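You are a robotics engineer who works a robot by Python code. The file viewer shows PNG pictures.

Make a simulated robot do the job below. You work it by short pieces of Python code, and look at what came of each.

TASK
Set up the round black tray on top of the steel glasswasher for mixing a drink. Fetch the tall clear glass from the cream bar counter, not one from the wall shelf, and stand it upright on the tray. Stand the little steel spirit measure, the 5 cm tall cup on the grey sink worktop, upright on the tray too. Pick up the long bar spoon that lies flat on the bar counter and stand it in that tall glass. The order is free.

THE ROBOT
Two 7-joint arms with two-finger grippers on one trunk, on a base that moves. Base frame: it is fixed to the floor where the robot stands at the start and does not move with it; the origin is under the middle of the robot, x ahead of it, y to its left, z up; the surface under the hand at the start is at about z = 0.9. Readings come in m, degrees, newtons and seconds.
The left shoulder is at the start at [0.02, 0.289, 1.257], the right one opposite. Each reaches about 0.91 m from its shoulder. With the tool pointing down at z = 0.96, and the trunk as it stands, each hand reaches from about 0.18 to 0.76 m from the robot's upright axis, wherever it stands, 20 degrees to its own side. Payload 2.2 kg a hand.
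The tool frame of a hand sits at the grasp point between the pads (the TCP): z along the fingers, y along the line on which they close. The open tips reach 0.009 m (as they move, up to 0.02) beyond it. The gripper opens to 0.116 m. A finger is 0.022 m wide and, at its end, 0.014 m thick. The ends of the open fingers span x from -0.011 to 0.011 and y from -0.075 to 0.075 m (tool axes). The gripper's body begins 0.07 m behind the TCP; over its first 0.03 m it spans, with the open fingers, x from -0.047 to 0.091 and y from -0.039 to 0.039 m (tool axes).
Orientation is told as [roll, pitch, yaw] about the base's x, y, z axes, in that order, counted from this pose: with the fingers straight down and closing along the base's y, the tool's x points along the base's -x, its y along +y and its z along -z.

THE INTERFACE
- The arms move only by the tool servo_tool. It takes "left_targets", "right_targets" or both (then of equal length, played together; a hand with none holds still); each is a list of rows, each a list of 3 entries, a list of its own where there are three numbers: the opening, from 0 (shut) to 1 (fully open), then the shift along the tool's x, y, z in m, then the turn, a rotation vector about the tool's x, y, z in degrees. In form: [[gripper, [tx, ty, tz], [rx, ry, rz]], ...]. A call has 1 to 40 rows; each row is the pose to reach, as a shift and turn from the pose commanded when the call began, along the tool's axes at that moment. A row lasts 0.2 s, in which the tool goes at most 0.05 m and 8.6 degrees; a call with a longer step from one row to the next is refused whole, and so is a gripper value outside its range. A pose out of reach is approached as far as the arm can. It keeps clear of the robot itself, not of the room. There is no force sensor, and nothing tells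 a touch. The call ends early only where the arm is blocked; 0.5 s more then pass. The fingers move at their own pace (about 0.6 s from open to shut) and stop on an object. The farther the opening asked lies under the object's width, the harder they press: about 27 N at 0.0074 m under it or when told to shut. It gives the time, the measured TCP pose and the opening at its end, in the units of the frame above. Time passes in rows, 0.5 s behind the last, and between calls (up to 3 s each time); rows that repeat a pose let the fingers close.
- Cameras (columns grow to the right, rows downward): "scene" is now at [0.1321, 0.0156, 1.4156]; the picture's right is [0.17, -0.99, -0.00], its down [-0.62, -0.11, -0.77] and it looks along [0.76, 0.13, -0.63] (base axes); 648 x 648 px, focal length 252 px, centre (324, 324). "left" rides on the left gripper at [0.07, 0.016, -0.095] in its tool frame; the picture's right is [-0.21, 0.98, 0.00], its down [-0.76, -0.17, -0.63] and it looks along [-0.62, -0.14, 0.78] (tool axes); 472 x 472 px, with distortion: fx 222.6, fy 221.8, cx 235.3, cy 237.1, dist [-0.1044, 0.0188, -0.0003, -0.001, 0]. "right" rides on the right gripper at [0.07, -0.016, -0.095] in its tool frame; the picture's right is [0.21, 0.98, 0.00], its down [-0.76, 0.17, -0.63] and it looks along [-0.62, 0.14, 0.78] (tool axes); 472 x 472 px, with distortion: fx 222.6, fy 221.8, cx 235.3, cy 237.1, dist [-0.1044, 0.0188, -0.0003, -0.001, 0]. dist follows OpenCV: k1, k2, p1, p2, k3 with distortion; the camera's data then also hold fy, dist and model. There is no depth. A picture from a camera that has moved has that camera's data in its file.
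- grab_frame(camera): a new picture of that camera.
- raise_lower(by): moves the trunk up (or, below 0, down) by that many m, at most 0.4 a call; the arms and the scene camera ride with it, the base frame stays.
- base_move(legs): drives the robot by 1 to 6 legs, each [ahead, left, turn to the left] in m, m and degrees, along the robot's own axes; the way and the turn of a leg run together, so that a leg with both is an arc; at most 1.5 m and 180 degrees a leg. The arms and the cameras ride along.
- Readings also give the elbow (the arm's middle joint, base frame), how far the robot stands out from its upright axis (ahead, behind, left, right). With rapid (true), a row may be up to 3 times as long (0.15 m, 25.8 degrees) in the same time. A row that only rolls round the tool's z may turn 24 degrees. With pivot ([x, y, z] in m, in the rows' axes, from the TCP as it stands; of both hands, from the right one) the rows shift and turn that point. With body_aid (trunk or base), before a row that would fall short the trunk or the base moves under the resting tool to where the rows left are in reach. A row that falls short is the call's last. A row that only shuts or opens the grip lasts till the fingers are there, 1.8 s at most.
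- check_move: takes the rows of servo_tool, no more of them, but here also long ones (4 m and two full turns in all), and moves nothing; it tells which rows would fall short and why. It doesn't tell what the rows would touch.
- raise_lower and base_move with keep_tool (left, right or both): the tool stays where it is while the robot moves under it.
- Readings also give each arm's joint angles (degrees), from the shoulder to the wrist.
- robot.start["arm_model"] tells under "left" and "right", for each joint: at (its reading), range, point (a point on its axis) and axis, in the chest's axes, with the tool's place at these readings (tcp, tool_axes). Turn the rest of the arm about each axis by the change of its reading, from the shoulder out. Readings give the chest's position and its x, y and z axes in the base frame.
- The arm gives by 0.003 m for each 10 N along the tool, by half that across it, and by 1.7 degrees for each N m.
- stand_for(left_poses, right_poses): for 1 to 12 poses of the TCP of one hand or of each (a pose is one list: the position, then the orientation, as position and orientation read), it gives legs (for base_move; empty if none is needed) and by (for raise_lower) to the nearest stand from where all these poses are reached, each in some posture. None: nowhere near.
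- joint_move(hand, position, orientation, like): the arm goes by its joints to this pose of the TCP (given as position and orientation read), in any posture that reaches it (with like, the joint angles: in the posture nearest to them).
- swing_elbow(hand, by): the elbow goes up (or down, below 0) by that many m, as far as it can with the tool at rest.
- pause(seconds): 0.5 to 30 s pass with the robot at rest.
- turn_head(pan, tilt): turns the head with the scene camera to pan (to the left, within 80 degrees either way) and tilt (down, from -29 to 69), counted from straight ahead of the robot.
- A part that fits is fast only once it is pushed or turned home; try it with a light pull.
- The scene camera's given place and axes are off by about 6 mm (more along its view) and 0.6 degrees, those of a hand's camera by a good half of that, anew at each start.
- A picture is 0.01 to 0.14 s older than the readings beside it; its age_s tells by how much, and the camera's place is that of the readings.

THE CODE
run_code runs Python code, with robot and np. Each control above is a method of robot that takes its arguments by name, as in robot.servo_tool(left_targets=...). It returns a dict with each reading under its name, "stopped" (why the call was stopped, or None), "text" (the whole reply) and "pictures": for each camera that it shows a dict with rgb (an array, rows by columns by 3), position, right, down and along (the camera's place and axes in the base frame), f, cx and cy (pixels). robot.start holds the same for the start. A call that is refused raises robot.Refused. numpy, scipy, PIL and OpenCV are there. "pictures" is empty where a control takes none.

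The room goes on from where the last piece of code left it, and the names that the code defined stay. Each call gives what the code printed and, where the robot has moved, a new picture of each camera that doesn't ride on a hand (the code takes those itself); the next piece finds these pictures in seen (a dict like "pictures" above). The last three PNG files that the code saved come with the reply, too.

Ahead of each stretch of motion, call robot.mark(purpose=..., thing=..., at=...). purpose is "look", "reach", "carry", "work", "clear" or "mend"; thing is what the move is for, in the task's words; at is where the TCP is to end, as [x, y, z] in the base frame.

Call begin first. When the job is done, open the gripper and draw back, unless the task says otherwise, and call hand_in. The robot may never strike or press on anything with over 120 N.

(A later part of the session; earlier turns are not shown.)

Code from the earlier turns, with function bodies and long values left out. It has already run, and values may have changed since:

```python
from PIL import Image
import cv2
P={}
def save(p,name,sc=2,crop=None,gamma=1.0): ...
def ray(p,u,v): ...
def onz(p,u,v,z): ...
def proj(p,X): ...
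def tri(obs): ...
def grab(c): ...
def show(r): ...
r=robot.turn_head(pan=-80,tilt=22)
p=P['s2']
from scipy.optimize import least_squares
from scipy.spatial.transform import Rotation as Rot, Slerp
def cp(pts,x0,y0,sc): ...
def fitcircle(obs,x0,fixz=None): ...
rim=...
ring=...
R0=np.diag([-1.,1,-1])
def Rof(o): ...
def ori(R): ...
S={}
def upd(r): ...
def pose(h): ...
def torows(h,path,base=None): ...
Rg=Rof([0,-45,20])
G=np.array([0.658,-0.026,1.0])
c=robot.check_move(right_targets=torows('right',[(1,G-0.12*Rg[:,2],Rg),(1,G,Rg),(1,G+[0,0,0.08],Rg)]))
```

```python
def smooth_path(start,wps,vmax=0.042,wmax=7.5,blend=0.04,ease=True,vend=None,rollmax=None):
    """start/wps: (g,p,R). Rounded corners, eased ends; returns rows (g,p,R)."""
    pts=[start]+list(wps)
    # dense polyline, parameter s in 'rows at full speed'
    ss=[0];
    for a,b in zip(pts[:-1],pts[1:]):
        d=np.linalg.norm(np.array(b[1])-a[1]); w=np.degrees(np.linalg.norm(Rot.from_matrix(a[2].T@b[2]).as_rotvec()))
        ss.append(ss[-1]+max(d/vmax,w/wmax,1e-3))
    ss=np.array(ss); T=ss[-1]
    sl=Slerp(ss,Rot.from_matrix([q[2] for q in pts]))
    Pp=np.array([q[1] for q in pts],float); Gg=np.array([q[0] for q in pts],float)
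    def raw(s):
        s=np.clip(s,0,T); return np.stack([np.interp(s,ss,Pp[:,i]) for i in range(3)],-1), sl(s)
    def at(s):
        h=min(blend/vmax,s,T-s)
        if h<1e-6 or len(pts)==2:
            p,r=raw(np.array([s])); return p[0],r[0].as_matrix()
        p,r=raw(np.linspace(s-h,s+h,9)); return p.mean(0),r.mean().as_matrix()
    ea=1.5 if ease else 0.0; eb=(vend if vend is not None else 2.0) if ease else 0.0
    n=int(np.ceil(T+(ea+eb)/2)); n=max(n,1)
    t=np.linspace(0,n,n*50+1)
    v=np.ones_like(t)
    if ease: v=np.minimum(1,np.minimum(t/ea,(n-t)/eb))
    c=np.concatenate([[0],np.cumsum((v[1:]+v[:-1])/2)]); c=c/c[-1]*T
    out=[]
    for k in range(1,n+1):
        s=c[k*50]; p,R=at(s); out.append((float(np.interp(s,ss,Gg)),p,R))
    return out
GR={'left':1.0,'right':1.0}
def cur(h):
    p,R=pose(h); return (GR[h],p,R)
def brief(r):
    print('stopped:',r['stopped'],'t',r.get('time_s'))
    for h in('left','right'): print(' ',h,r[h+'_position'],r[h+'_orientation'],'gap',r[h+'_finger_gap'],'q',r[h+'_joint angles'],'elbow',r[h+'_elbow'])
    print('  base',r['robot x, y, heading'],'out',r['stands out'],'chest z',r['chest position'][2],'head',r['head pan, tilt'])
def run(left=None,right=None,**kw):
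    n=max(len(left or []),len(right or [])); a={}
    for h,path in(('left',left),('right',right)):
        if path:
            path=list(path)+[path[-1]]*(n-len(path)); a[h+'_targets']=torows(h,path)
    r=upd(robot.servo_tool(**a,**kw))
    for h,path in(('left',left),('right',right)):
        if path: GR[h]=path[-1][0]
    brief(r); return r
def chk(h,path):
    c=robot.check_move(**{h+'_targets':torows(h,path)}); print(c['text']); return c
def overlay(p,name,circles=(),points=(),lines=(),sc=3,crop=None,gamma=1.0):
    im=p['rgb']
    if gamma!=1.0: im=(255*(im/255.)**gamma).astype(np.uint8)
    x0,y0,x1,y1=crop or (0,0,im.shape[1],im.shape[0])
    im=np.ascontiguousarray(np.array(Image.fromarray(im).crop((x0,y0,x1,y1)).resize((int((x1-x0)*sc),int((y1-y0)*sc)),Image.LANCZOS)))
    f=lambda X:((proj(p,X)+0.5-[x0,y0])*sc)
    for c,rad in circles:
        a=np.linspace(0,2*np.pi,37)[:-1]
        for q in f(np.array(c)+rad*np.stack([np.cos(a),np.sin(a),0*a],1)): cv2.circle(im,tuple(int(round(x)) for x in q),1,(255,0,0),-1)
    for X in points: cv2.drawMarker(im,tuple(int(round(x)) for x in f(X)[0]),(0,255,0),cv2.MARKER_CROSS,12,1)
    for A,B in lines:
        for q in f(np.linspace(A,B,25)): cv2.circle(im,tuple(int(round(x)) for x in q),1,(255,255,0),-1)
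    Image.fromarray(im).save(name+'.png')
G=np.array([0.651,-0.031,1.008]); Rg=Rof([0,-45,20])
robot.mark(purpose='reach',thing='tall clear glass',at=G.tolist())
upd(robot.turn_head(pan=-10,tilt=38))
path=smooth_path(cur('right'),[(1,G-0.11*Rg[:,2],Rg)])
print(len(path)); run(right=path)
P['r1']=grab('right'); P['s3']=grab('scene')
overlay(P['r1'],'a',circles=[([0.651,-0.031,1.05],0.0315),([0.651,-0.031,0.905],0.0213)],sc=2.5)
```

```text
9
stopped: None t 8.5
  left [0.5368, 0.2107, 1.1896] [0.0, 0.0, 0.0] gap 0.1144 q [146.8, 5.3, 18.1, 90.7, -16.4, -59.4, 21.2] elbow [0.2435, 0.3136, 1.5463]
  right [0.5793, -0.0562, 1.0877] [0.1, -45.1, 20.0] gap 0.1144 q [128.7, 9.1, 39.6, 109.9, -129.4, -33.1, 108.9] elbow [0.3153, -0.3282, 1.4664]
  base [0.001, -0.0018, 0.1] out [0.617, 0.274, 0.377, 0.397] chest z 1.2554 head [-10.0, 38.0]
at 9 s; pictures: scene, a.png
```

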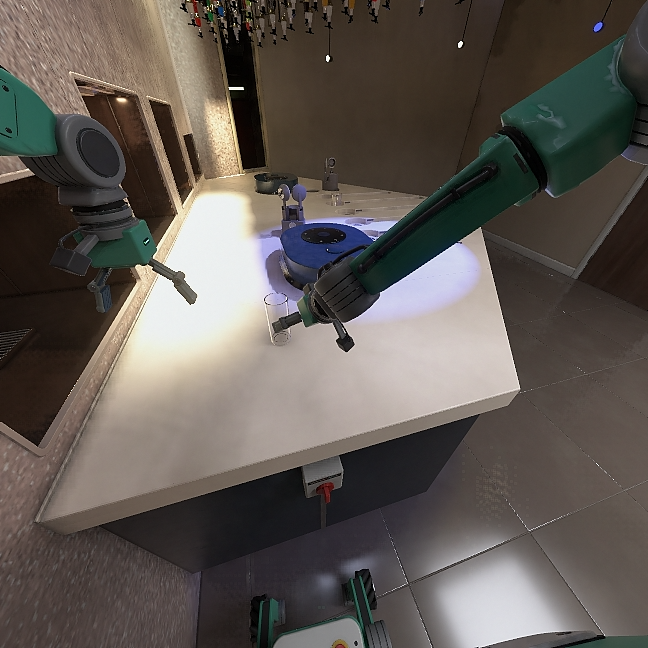

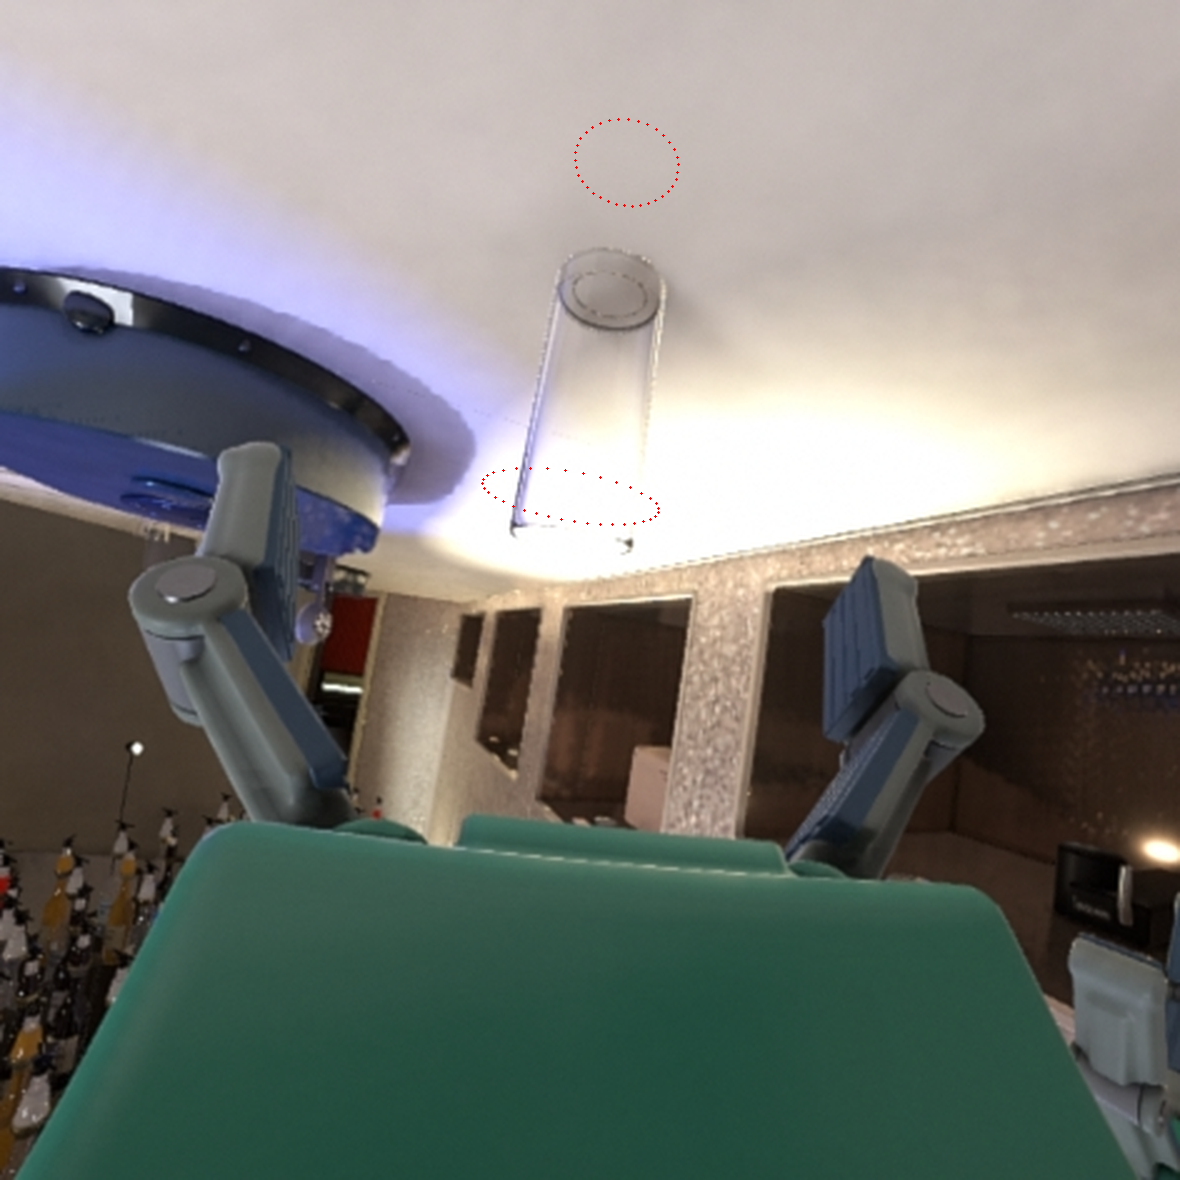

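```python
print({k:v for k,v in P['r1'].items() if k!='rgb'})
P['r2']=grab('right'); P['s4']=grab('scene'); P['l2']=grab('left')
print({k:v for k,v in P['r2'].items() if k!='rgb'})
cs=[([0.651,-0.031,1.05],0.0315),([0.651,-0.031,0.905],0.0213)]
overlay(P['r2'],'a',circles=cs,sc=2.5)
overlay(P['s4'],'b',circles=cs,points=[S['right_position']],sc=6,crop=(230,240,400,380))
overlay(P['l2'],'c',circles=cs,points=[S['right_position']],sc=2.5)
```

```text
{'position': array([ 0.4746, -0.1109,  1.1039]), 'right': array([-0.4771,  0.8658, -0.151 ]), 'down': array([0.0248, 0.1851, 0.9824]), 'along': array([ 0.8785,  0.4649, -0.1098]), 'f': 222.6, 'cx': 235.3, 'cy': 237.1, 'fy': 221.8, 'dist': array([-0.1044,  0.0188, -0.0003, -0.001 ,  0.    ]), 'model': 'radial', 'age_s': 0.079}
{'position': array([ 0.4746, -0.1109,  1.1039]), 'right': array([-0.4771,  0.8658, -0.151 ]), 'down': array([0.0248, 0.1851, 0.9824]), 'along': array([ 0.8785,  0.4649, -0.1098]), 'f': 222.6, 'cx': 235.3, 'cy': 237.1, 'fy': 221.8, 'dist': array([-0.1044,  0.0188, -0.0003, -0.001 ,  0.    ]), 'model': 'radial', 'age_s': 0.079}
at 9 s; pictures: a.png, b.png, c.png
```

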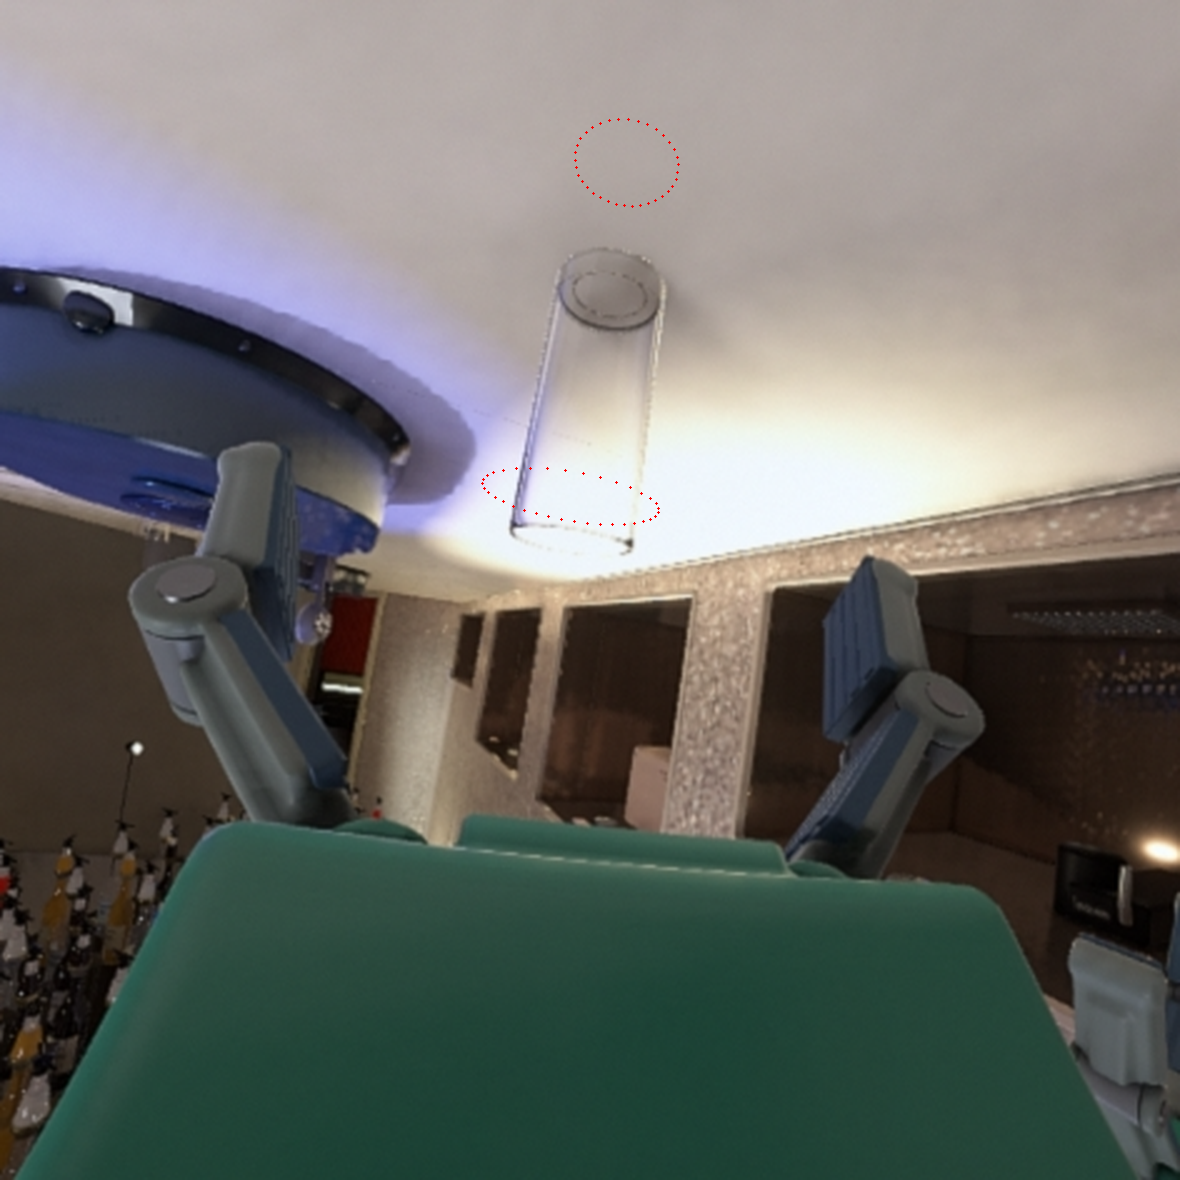

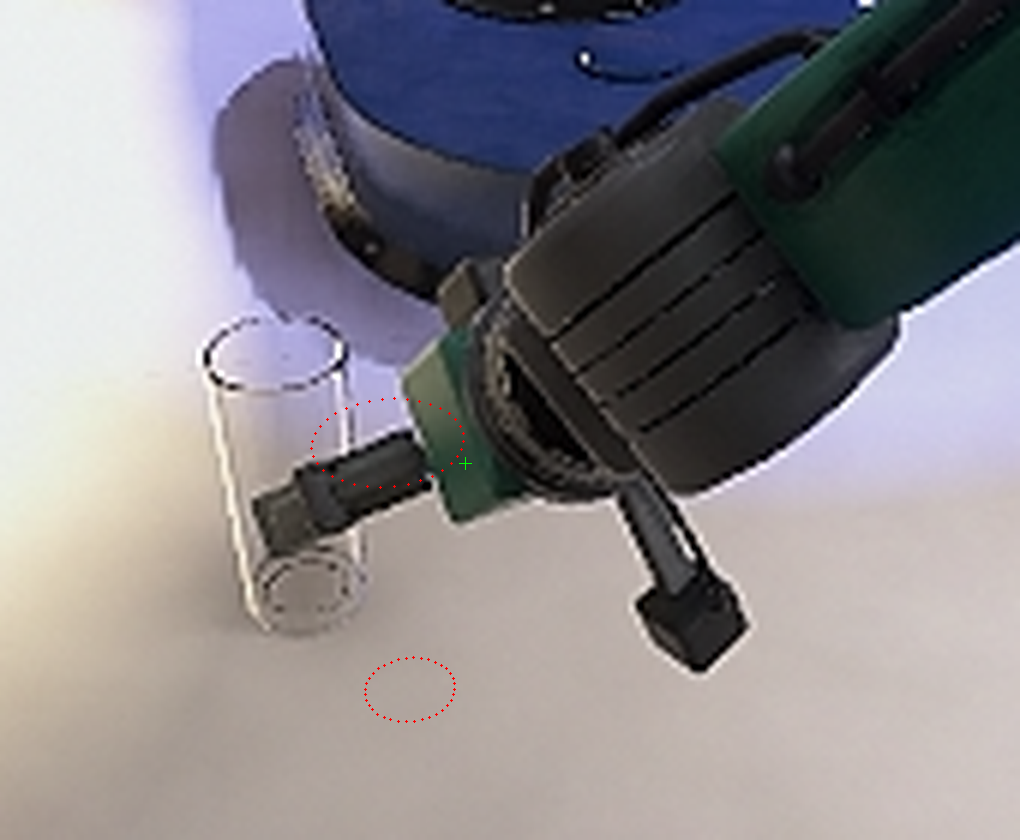

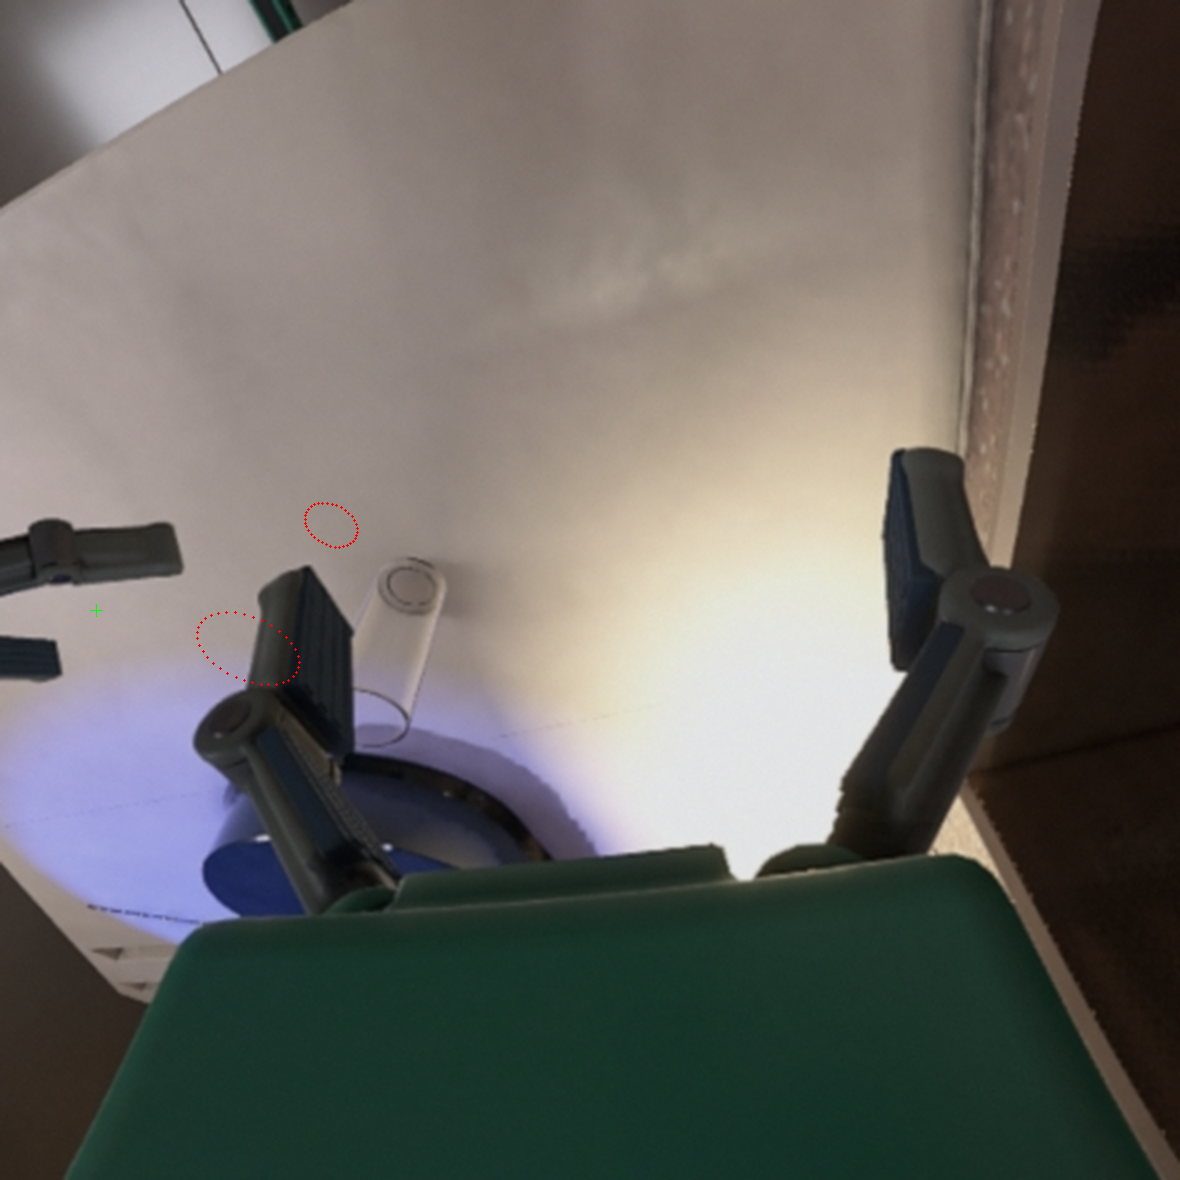

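```python
save(P['r2'],'a',sc=8,crop=(190,90,280,235))
save(P['l2'],'b',sc=10,crop=(130,215,190,305))
save(P['s4'],'c',sc=12,crop=(255,285,300,352))
print(tri([(P['r2'],610/2.5-.5,294/2.5-.5),(P['l2'],411/2.5-.5,586/2.5-.5),(P['s4'],230+308/6-.5,240+587/6-.5)]))
```

```text
(array([0.7263, 0.0097, 0.9071]), [0.0032, 0.0027, 0.0045])
at 9 s; pictures: a.png, b.png, c.png
```

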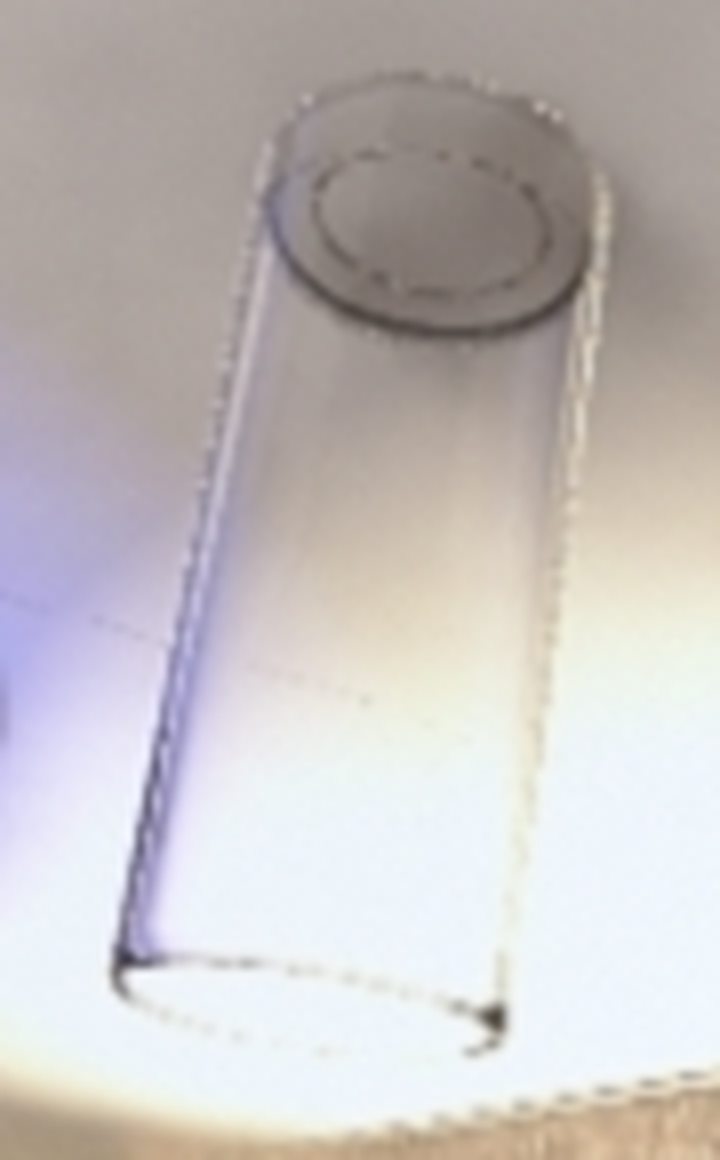

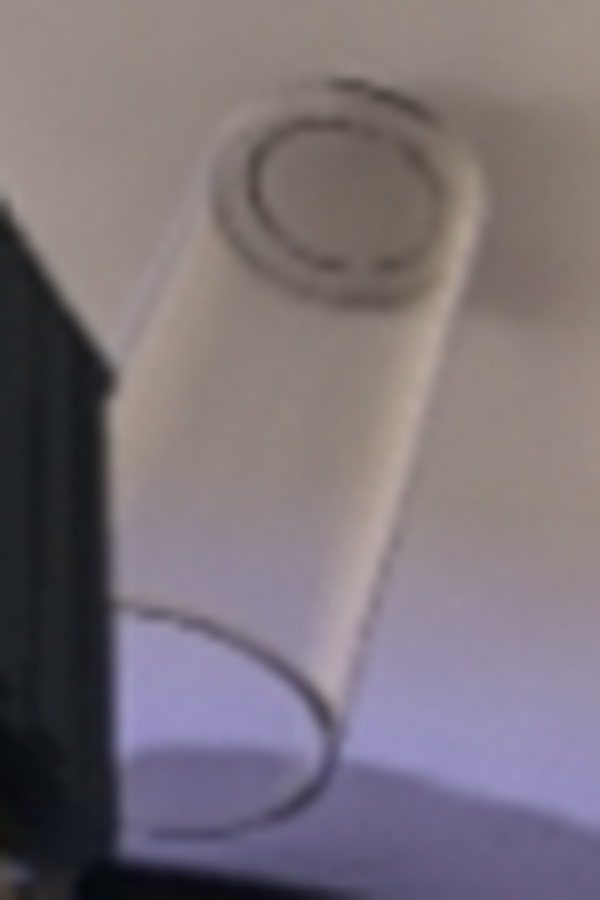

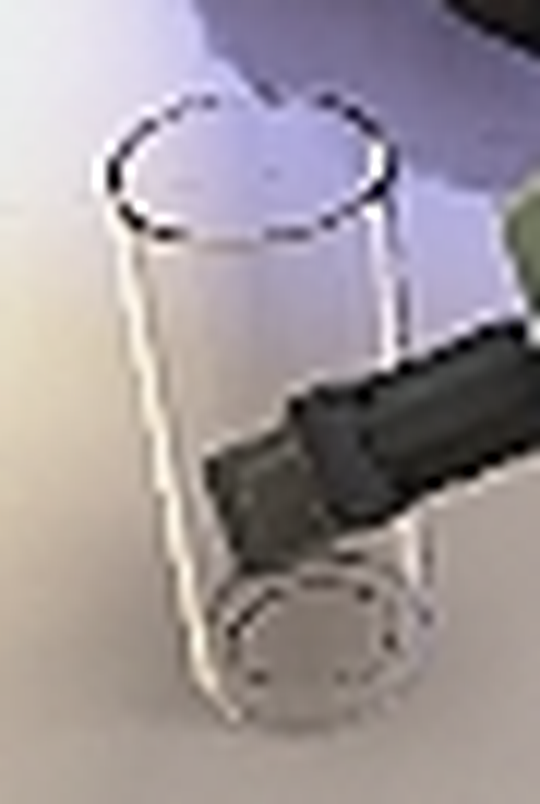

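```python
rim=[(P['r2'],cp([(116,975),(150,960),(250,962),(350,977),(440,1000),(500,1030),(470,1053),(320,1051),(200,1025)],190,90,8)),
     (P['l2'],cp([(120,604),(200,622),(280,672),(330,745),(290,810),(220,833),(160,835)],130,215,10)),
     (P['s4'],cp([(114,175),(150,125),(210,101),(330,101),(388,160),(360,205),(290,234),(160,234)],255,285,12))]
ring=[(P['r2'],cp([(316,205),(350,160),(410,152),(480,163),(547,225),(520,278),(450,294),(370,277)],190,90,8)),
      (P['l2'],cp([(254,185),(280,138),(335,122),(400,143),(442,205),(410,260),(335,266),(280,238)],130,215,10)),
      (P['s4'],cp([(232,640),(265,598),(315,580),(375,590),(393,630),(370,668),(255,678)],255,285,12))]
print(fitcircle(rim,[0.726,0.01,1.05,0.03]),fitcircle(rim[:2],[0.726,0.01,1.05,0.03]))
print(fitcircle(ring,[0.726,0.01,.905,0.02]),fitcircle(ring[:2],[0.726,0.01,.905,0.02]))
for o in ring: print(fitcircle([o],[0.726,0.01,.905,0.02],fixz=0.905))
G=np.array([0.727,0.009,1.008]); Rg=Rof([0,-48,23])
chk('right',[(1,G-0.07*Rg[:,2],Rg),(1,G,Rg),(1,G+[-0.02,0,0.08],Rg)])
```

```text
(array([0.7319, 0.0105, 1.0469, 0.0312]), np.float64(0.0020066388208585615)) (array([0.729 , 0.0077, 1.0476, 0.0315]), np.float64(0.0007887169597019608))
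(array([0.728 , 0.0104, 0.9063, 0.0209]), np.float64(0.002858282125118869)) (array([0.7269, 0.0087, 0.9058, 0.0204]), np.float64(0.0014291376674269978))
(array([0.7298, 0.008 , 0.905 , 0.0201]), np.float64(0.0004186584661314077))
(array([0.7259, 0.009 , 0.905 , 0.0208]), np.float64(0.00025021797703470196))
(array([0.7336, 0.0139, 0.905 , 0.0209]), np.float64(0.0005686450518219847))
every row is in reach
at 9 s; pictures: scene
```

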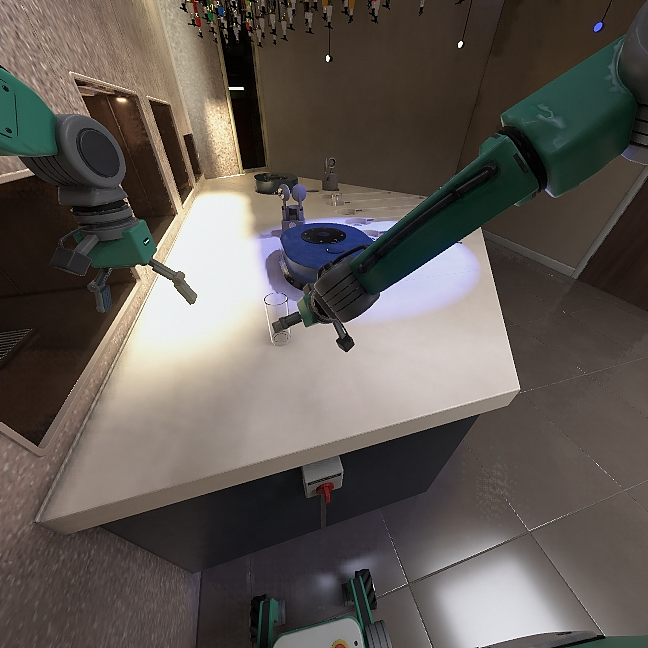

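```python
G=np.array([0.728,0.008,1.008]); Rg=Rof([0,-48,23])
robot.mark(purpose='reach',thing='tall clear glass',at=G.tolist())
path=smooth_path(cur('right'),[(1,G-0.08*Rg[:,2],Rg),(1,G,Rg)],vmax=0.03,blend=0.03)
print(len(path)); run(right=path)
P['r3']=grab('right'); P['l3']=grab('left')
cs=[([0.728,0.008,1.049],0.0315),([0.728,0.008,0.905],0.021)]
overlay(P['r3'],'a',circles=cs,points=[S['right_position']],sc=2.5)
overlay(P['l3'],'b',circles=cs,points=[S['right_position']],sc=5,crop=(20,180,240,360))
```

```text
8
stopped: None t 11.2
  left [0.5377, 0.2111, 1.1896] [-0.1, 0.0, 0.0] gap 0.1144 q [146.9, 5.3, 18.1, 90.9, -16.4, -59.3, 21.2] elbow [0.2417, 0.312, 1.5449]
  right [0.7263, 0.0057, 1.0079] [-0.1, -47.8, 23.0] gap 0.1144 q [109.7, -7.7, 29.9, 68.2, -114.2, -14.5, 92.3] elbow [0.369, -0.2235, 1.3514]
  base [0.001, -0.0018, 0.1] out [0.768, 0.274, 0.378, 0.352] chest z 1.2565 head [-10.0, 38.0]
at 11 s; pictures: scene, a.png, b.png
```

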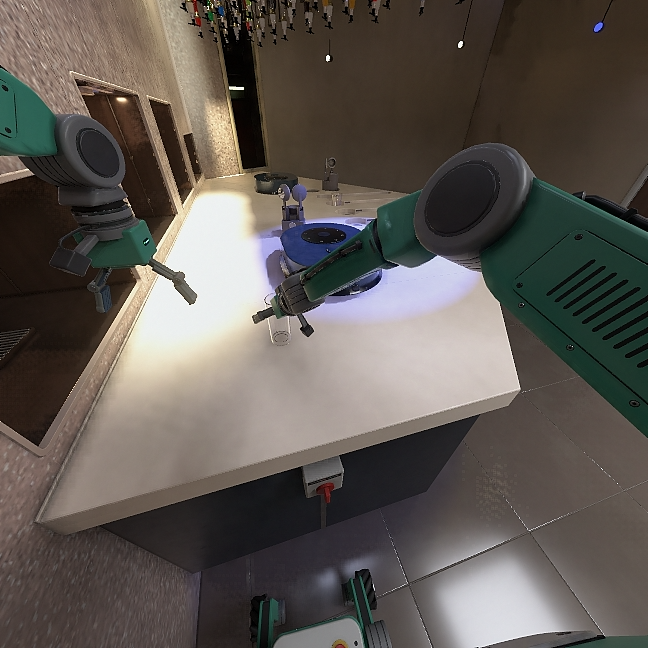

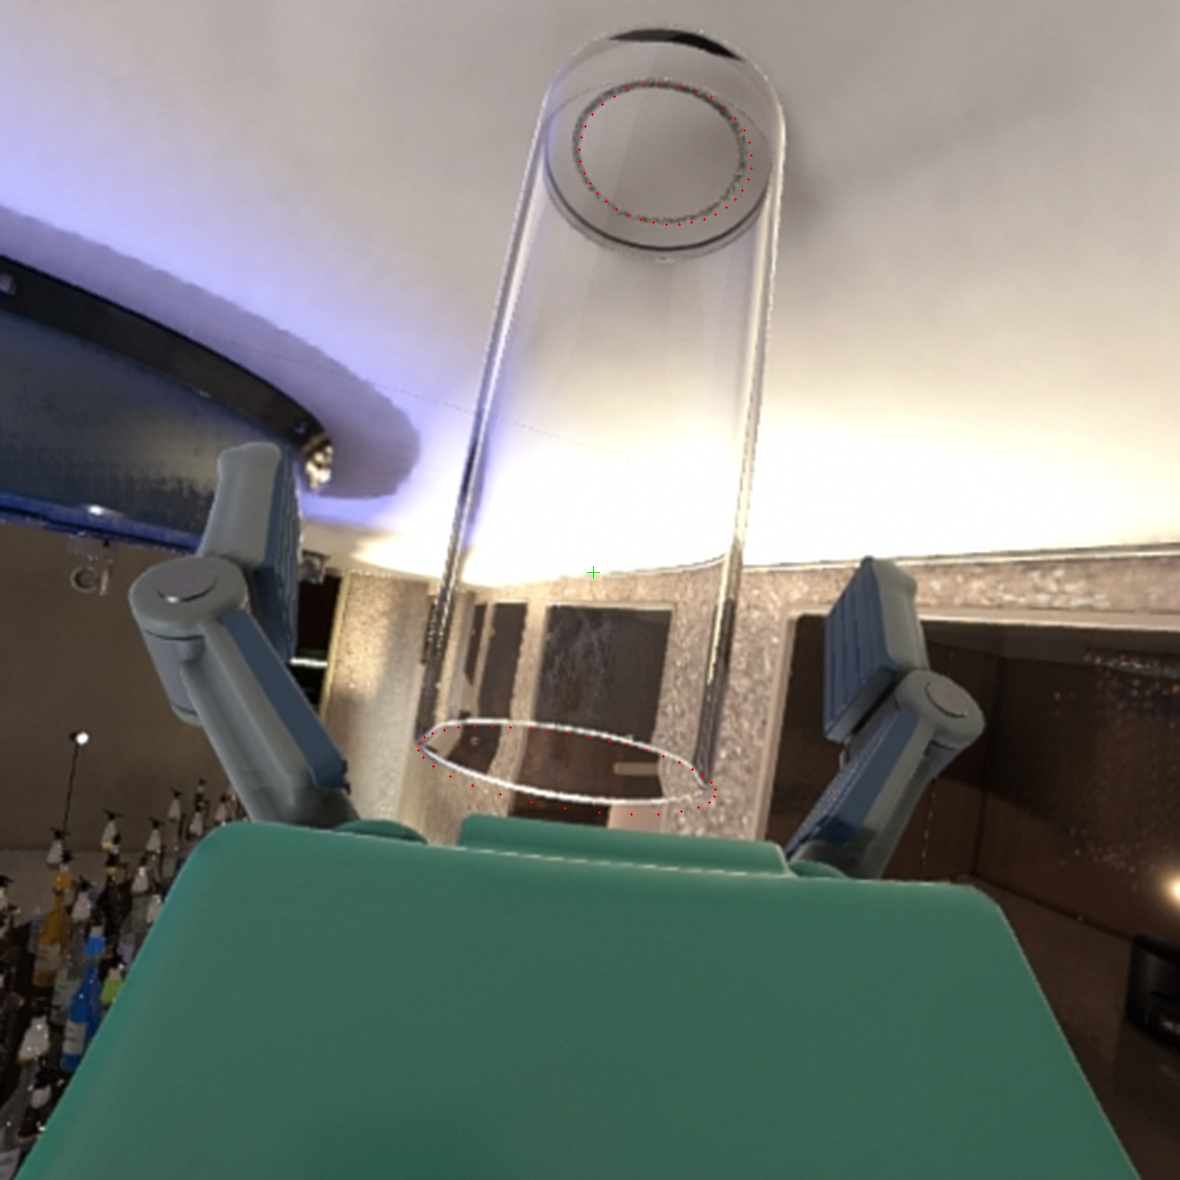

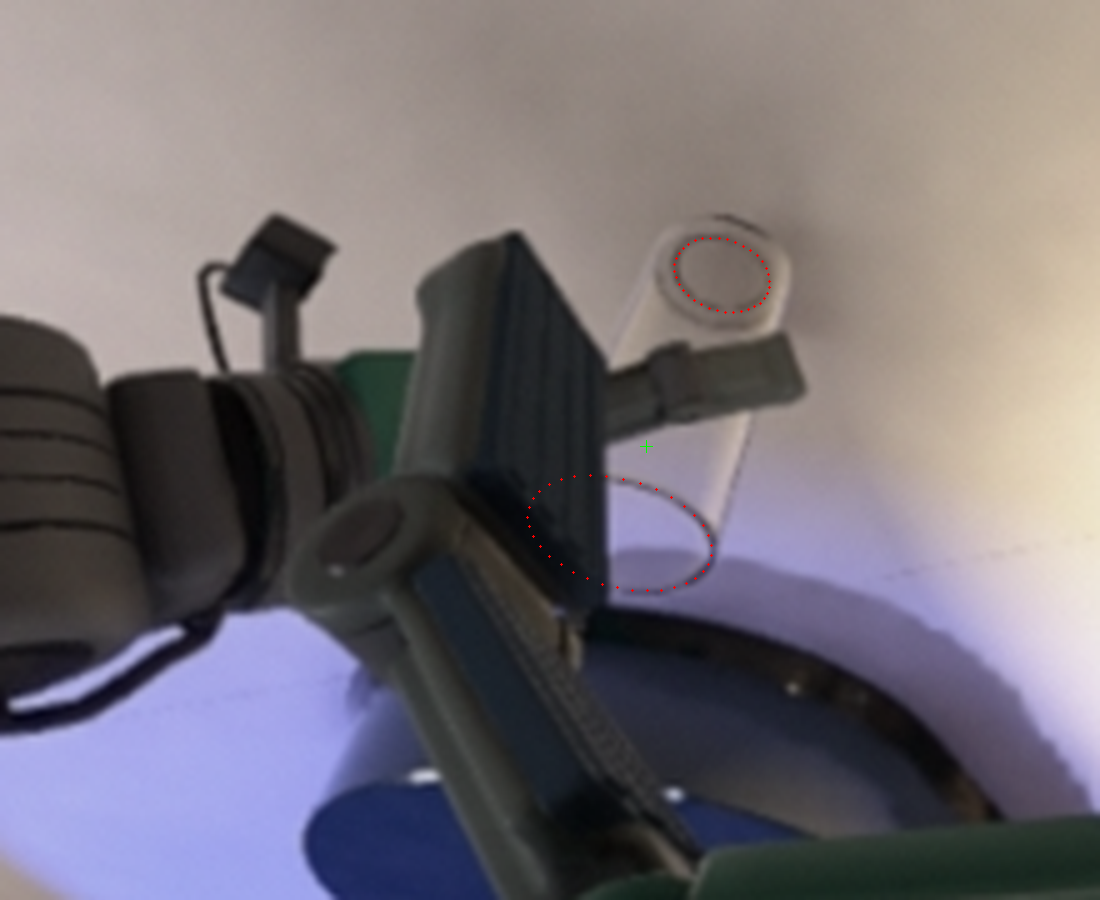

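```python
p,R=pose('right')
run(right=[(0.4,p,R)])
print('grasp',S['right_position'],S['right_orientation'])
P['r4']=grab('right')
gap=S['right_finger_gap']
if 0.055<gap<0.068:
    p,R=pose('right'); glass_grasp=(p.copy(),R.copy())
    C=np.array([0.44,-0.24,1.12]); Rc=Rof([0,-48,5])
    robot.mark(purpose='carry',thing='tall clear glass',at=C.tolist())
    path=smooth_path(cur('right'),[(0.4,p+[-0.01,-0.005,0.07],Rg),(0.4,C,Rc)],vmax=0.04)
    print(len(path)); run(right=path)
    P['r5']=grab('right')
    save(np.hstack([P['r4']['rgb'],P['r5']['rgb']]),'a',sc=1.6)
```

```text
stopped: None t 12.5
  left [0.5378, 0.2113, 1.1895] [-0.1, 0.0, 0.0] gap 0.1144 q [146.9, 5.3, 18.1, 90.9, -16.4, -59.3, 21.2] elbow [0.2417, 0.312, 1.5449]
  right [0.7274, 0.0069, 1.0101] [-0.3, -47.8, 23.4] gap 0.0588 q [109.8, -7.9, 29.6, 68.0, -113.7, -14.3, 91.9] elbow [0.3648, -0.2207, 1.3523]
  base [0.001, -0.0018, 0.1] out [0.764, 0.274, 0.378, 0.352] chest z 1.2565 head [-10.0, 38.0]
grasp [0.7274, 0.0069, 1.0101] [-0.3, -47.8, 23.4]
13
stopped: None t 16.2
  left [0.5374, 0.2097, 1.1901] [0.0, 0.0, 0.0] gap 0.1144 q [146.6, 5.2, 18.1, 90.6, -16.4, -59.4, 21.1] elbow [0.2433, 0.3118, 1.5434]
  right [0.45, -0.2284, 1.1176] [0.5, -48.3, 5.1] gap 0.0588 q [143.3, 34.2, 30.8, 144.3, -141.8, -53.5, 121.3] elbow [0.2278, -0.4795, 1.4903]
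  base [0.001, -0.0018, 0.1] out [0.591, 0.274, 0.375, 0.561] chest z 1.2559 head [-10.0, 38.0]
at 16 s; pictures: scene, a.png
```

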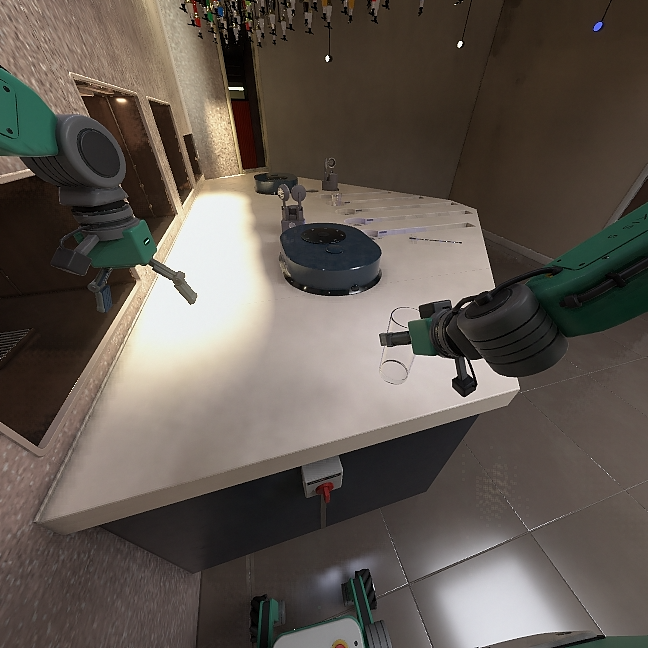

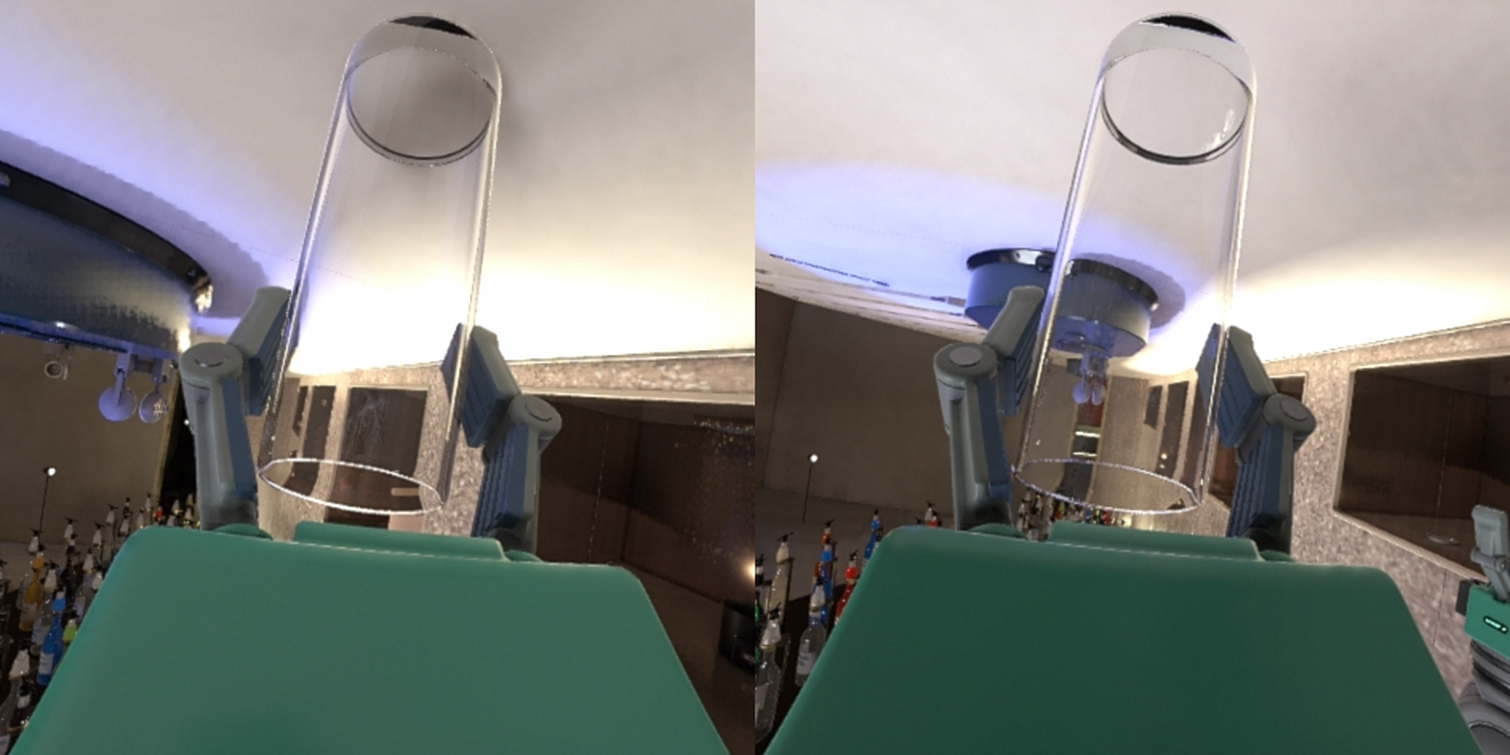

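```python
print(S['text'][:900])
P['s5']=seen['scene']
def leg(a,b):
    """constant-twist leg from pose a to pose b (x,y,deg)"""
    th=np.radians(a[2]); d=np.array([b[0]-a[0],b[1]-a[1]]); d=np.array([[np.cos(th),np.sin(th)],[-np.sin(th),np.cos(th)]])@d
    w=np.radians((b[2]-a[2]+180)%360-180)
    V=np.eye(2) if abs(w)<1e-6 else np.array([[np.sin(w),np.cos(w)-1],[1-np.cos(w),np.sin(w)]])/w
    v=np.linalg.solve(V,d); return [round(float(v[0]),4),round(float(v[1]),4),round(float(np.degrees(w)),2)]
def sim(a,legs,n=12):
    out=[];a=np.array(a,float)
    for L in legs:
        for k in range(n*10):
            th=np.radians(a[2]+L[2]/n/20); a=a+np.array([np.cos(th)*L[0]-np.sin(th)*L[1],np.sin(th)*L[0]+np.cos(th)*L[1],L[2]])/(n*10)
            if k%10==9: out.append(a.copy())
    return np.array(out)
b0=S['robot x, y, heading']; A=[0.03,-0.95,20]; B=[1.255,-1.565,57.6]
legs=[leg(b0,A),leg(A,B)]; print(legs)
tr=sim(b0,legs); print(tr[::2])
overlay(P['s5'],'a',circles=[([t[0],t[1],0],0.4) for t in tr[::4]],sc=1.8,gamma=0.7)
overlay(P['s2'],'b',circles=[([t[0],t[1],0],0.4) for t in tr[3::4]],sc=1.8,gamma=0.7)
save(P['s5'],'c',sc=10,crop=(390,200,490,260))
```

```text
time_s: 16.2
left_position: [0.5374, 0.2097, 1.1901]
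left_orientation: [0.0, 0.0, 0.0]
left_finger_gap: 0.1144
left_joint angles: [146.6, 5.2, 18.1, 90.6, -16.4, -59.4, 21.1]
left_elbow: [0.2433, 0.3118, 1.5434]
right_position: [0.45, -0.2284, 1.1176]
right_orientation: [0.5, -48.3, 5.1]
right_finger_gap: 0.0588
right_joint angles: [143.3, 34.2, 30.8, 144.3, -141.8, -53.5, 121.3]
right_elbow: [0.2278, -0.4795, 1.4903]
right hand out of reach, approached as far as the arm can: row 12 (row 12: joint 4 at its end (1 is at the shoulder); short by 0.008 m and 0.0 degrees)
right joints allow a turn about the tool's z of: [80.0, -330.0]
trunk travel left (down, up): [-0.4, 0.09]
robot x, y, heading: [0.001, -0.0018, 0.1]
stands out: [0.591, 0.274, 0.375, 0.561]
chest position: [0.0055, -0.0012, 1.2559]
chest axes: [[1.0, 0.0, -0.0041], [0.0, 1.0, 0.0009], [0.0041, -0.0009, 1.0]]
head pan, tilt:
[[-0.1376, -0.9434, 19.9], [0.5797, -1.2695, 37.6]]
[[-0.0092 -0.0806  1.7583]
 [-0.0227 -0.2389  5.075 ]
 [-0.027  -0.3977  8.3917]
 [-0.0222 -0.5565 11.7083]
 [-0.0082 -0.7148 15.025 ]
 [ 0.015  -0.8719 18.3417]
 [ 0.1138 -1.0306 23.1333]
 [ 0.294  -1.1775 29.4   ]
 [ 0.4891 -1.3038 35.6667]
 [ 0.6969 -1.4081 41.9333]
 [ 0.9148 -1.4891 48.2   ]
 [ 1.1403 -1.5459 54.4667]]
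at 16 s; pictures: a.png, b.png, c.png
```

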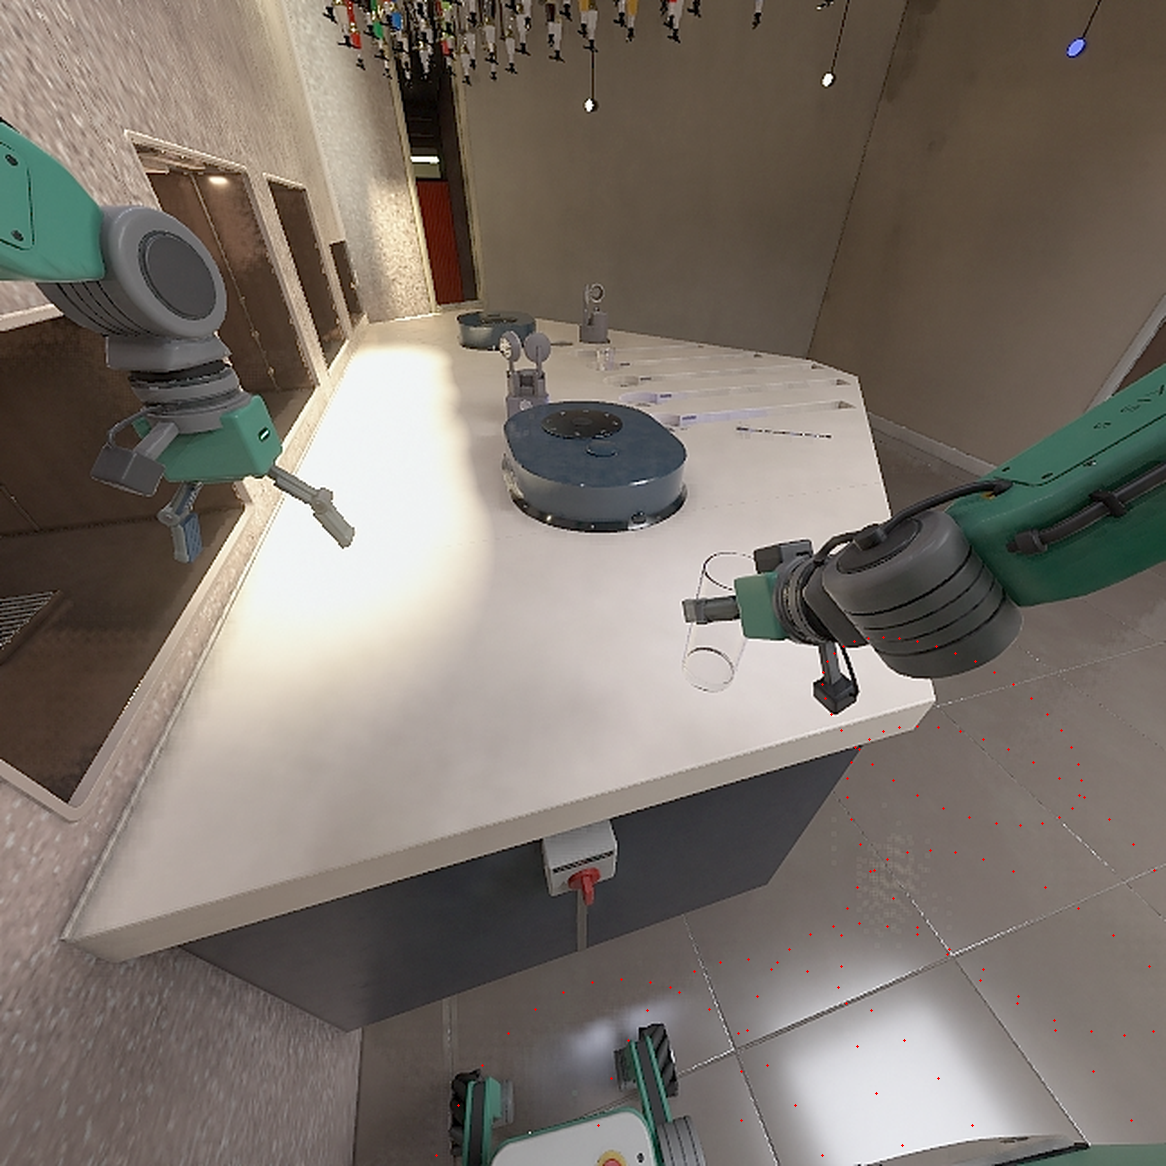

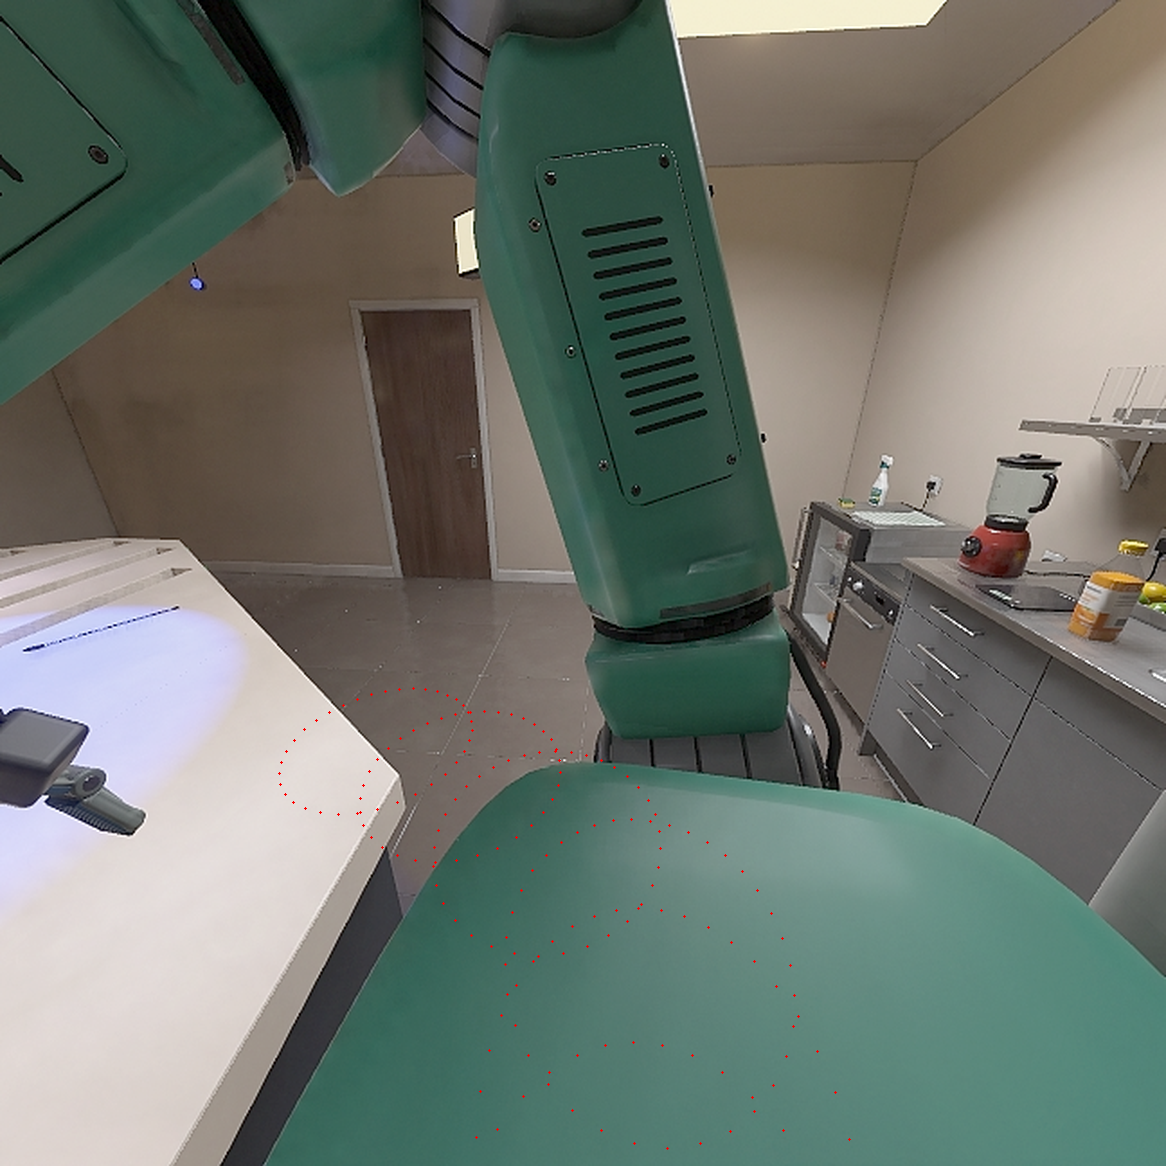

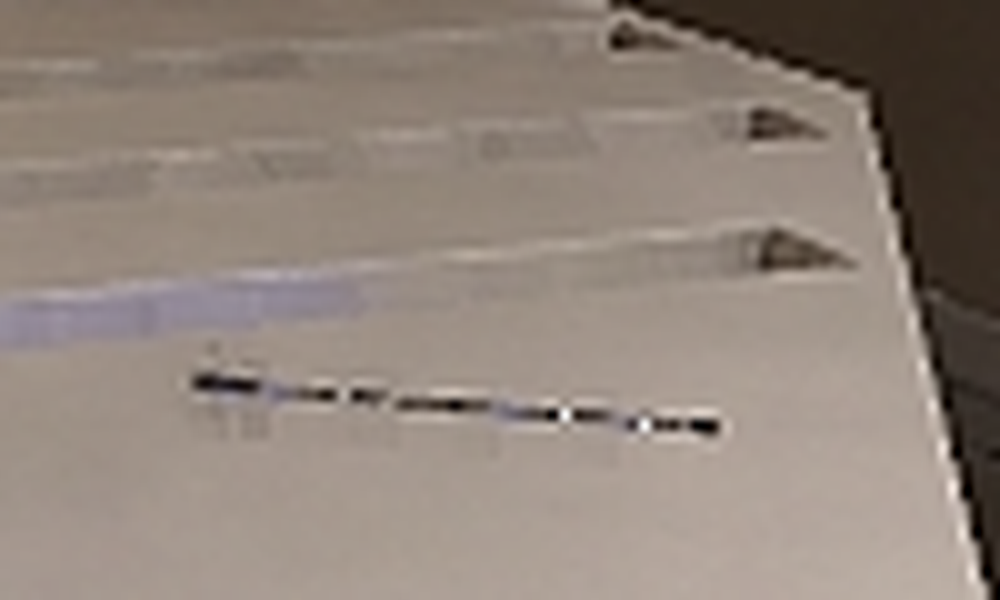

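```python
robot.mark(purpose='reach',thing='long bar spoon',at=[1.42,-0.945,0.915])
r=upd(robot.base_move(legs=legs)); brief(r)
P['s6']=grab('scene'); P['l6']=grab('left'); P['r6']=grab('right')
save(P['s6'],'a',sc=2); save(P['l6'],'b',sc=2.5)
```

```text
stopped: None t 27.7
  left [1.3749, -1.0279, 1.1889] [0.1, 0.1, 56.6] gap 0.1144 q [146.7, 5.5, 18.0, 90.7, -16.5, -59.3, 21.0] elbow [1.1259, -1.216, 1.5447]
  right [1.6932, -1.3421, 1.1174] [0.6, -48.2, 61.7] gap 0.0588 q [143.2, 33.8, 31.2, 144.3, -141.6, -53.7, 121.5] elbow [1.7764, -1.6639, 1.4932]
  base [1.2515, -1.5893, 56.7] out [0.592, 0.314, 0.373, 0.562] chest z 1.256 head [-10.0, 38.0]
at 28 s; pictures: scene, a.png, b.png
```

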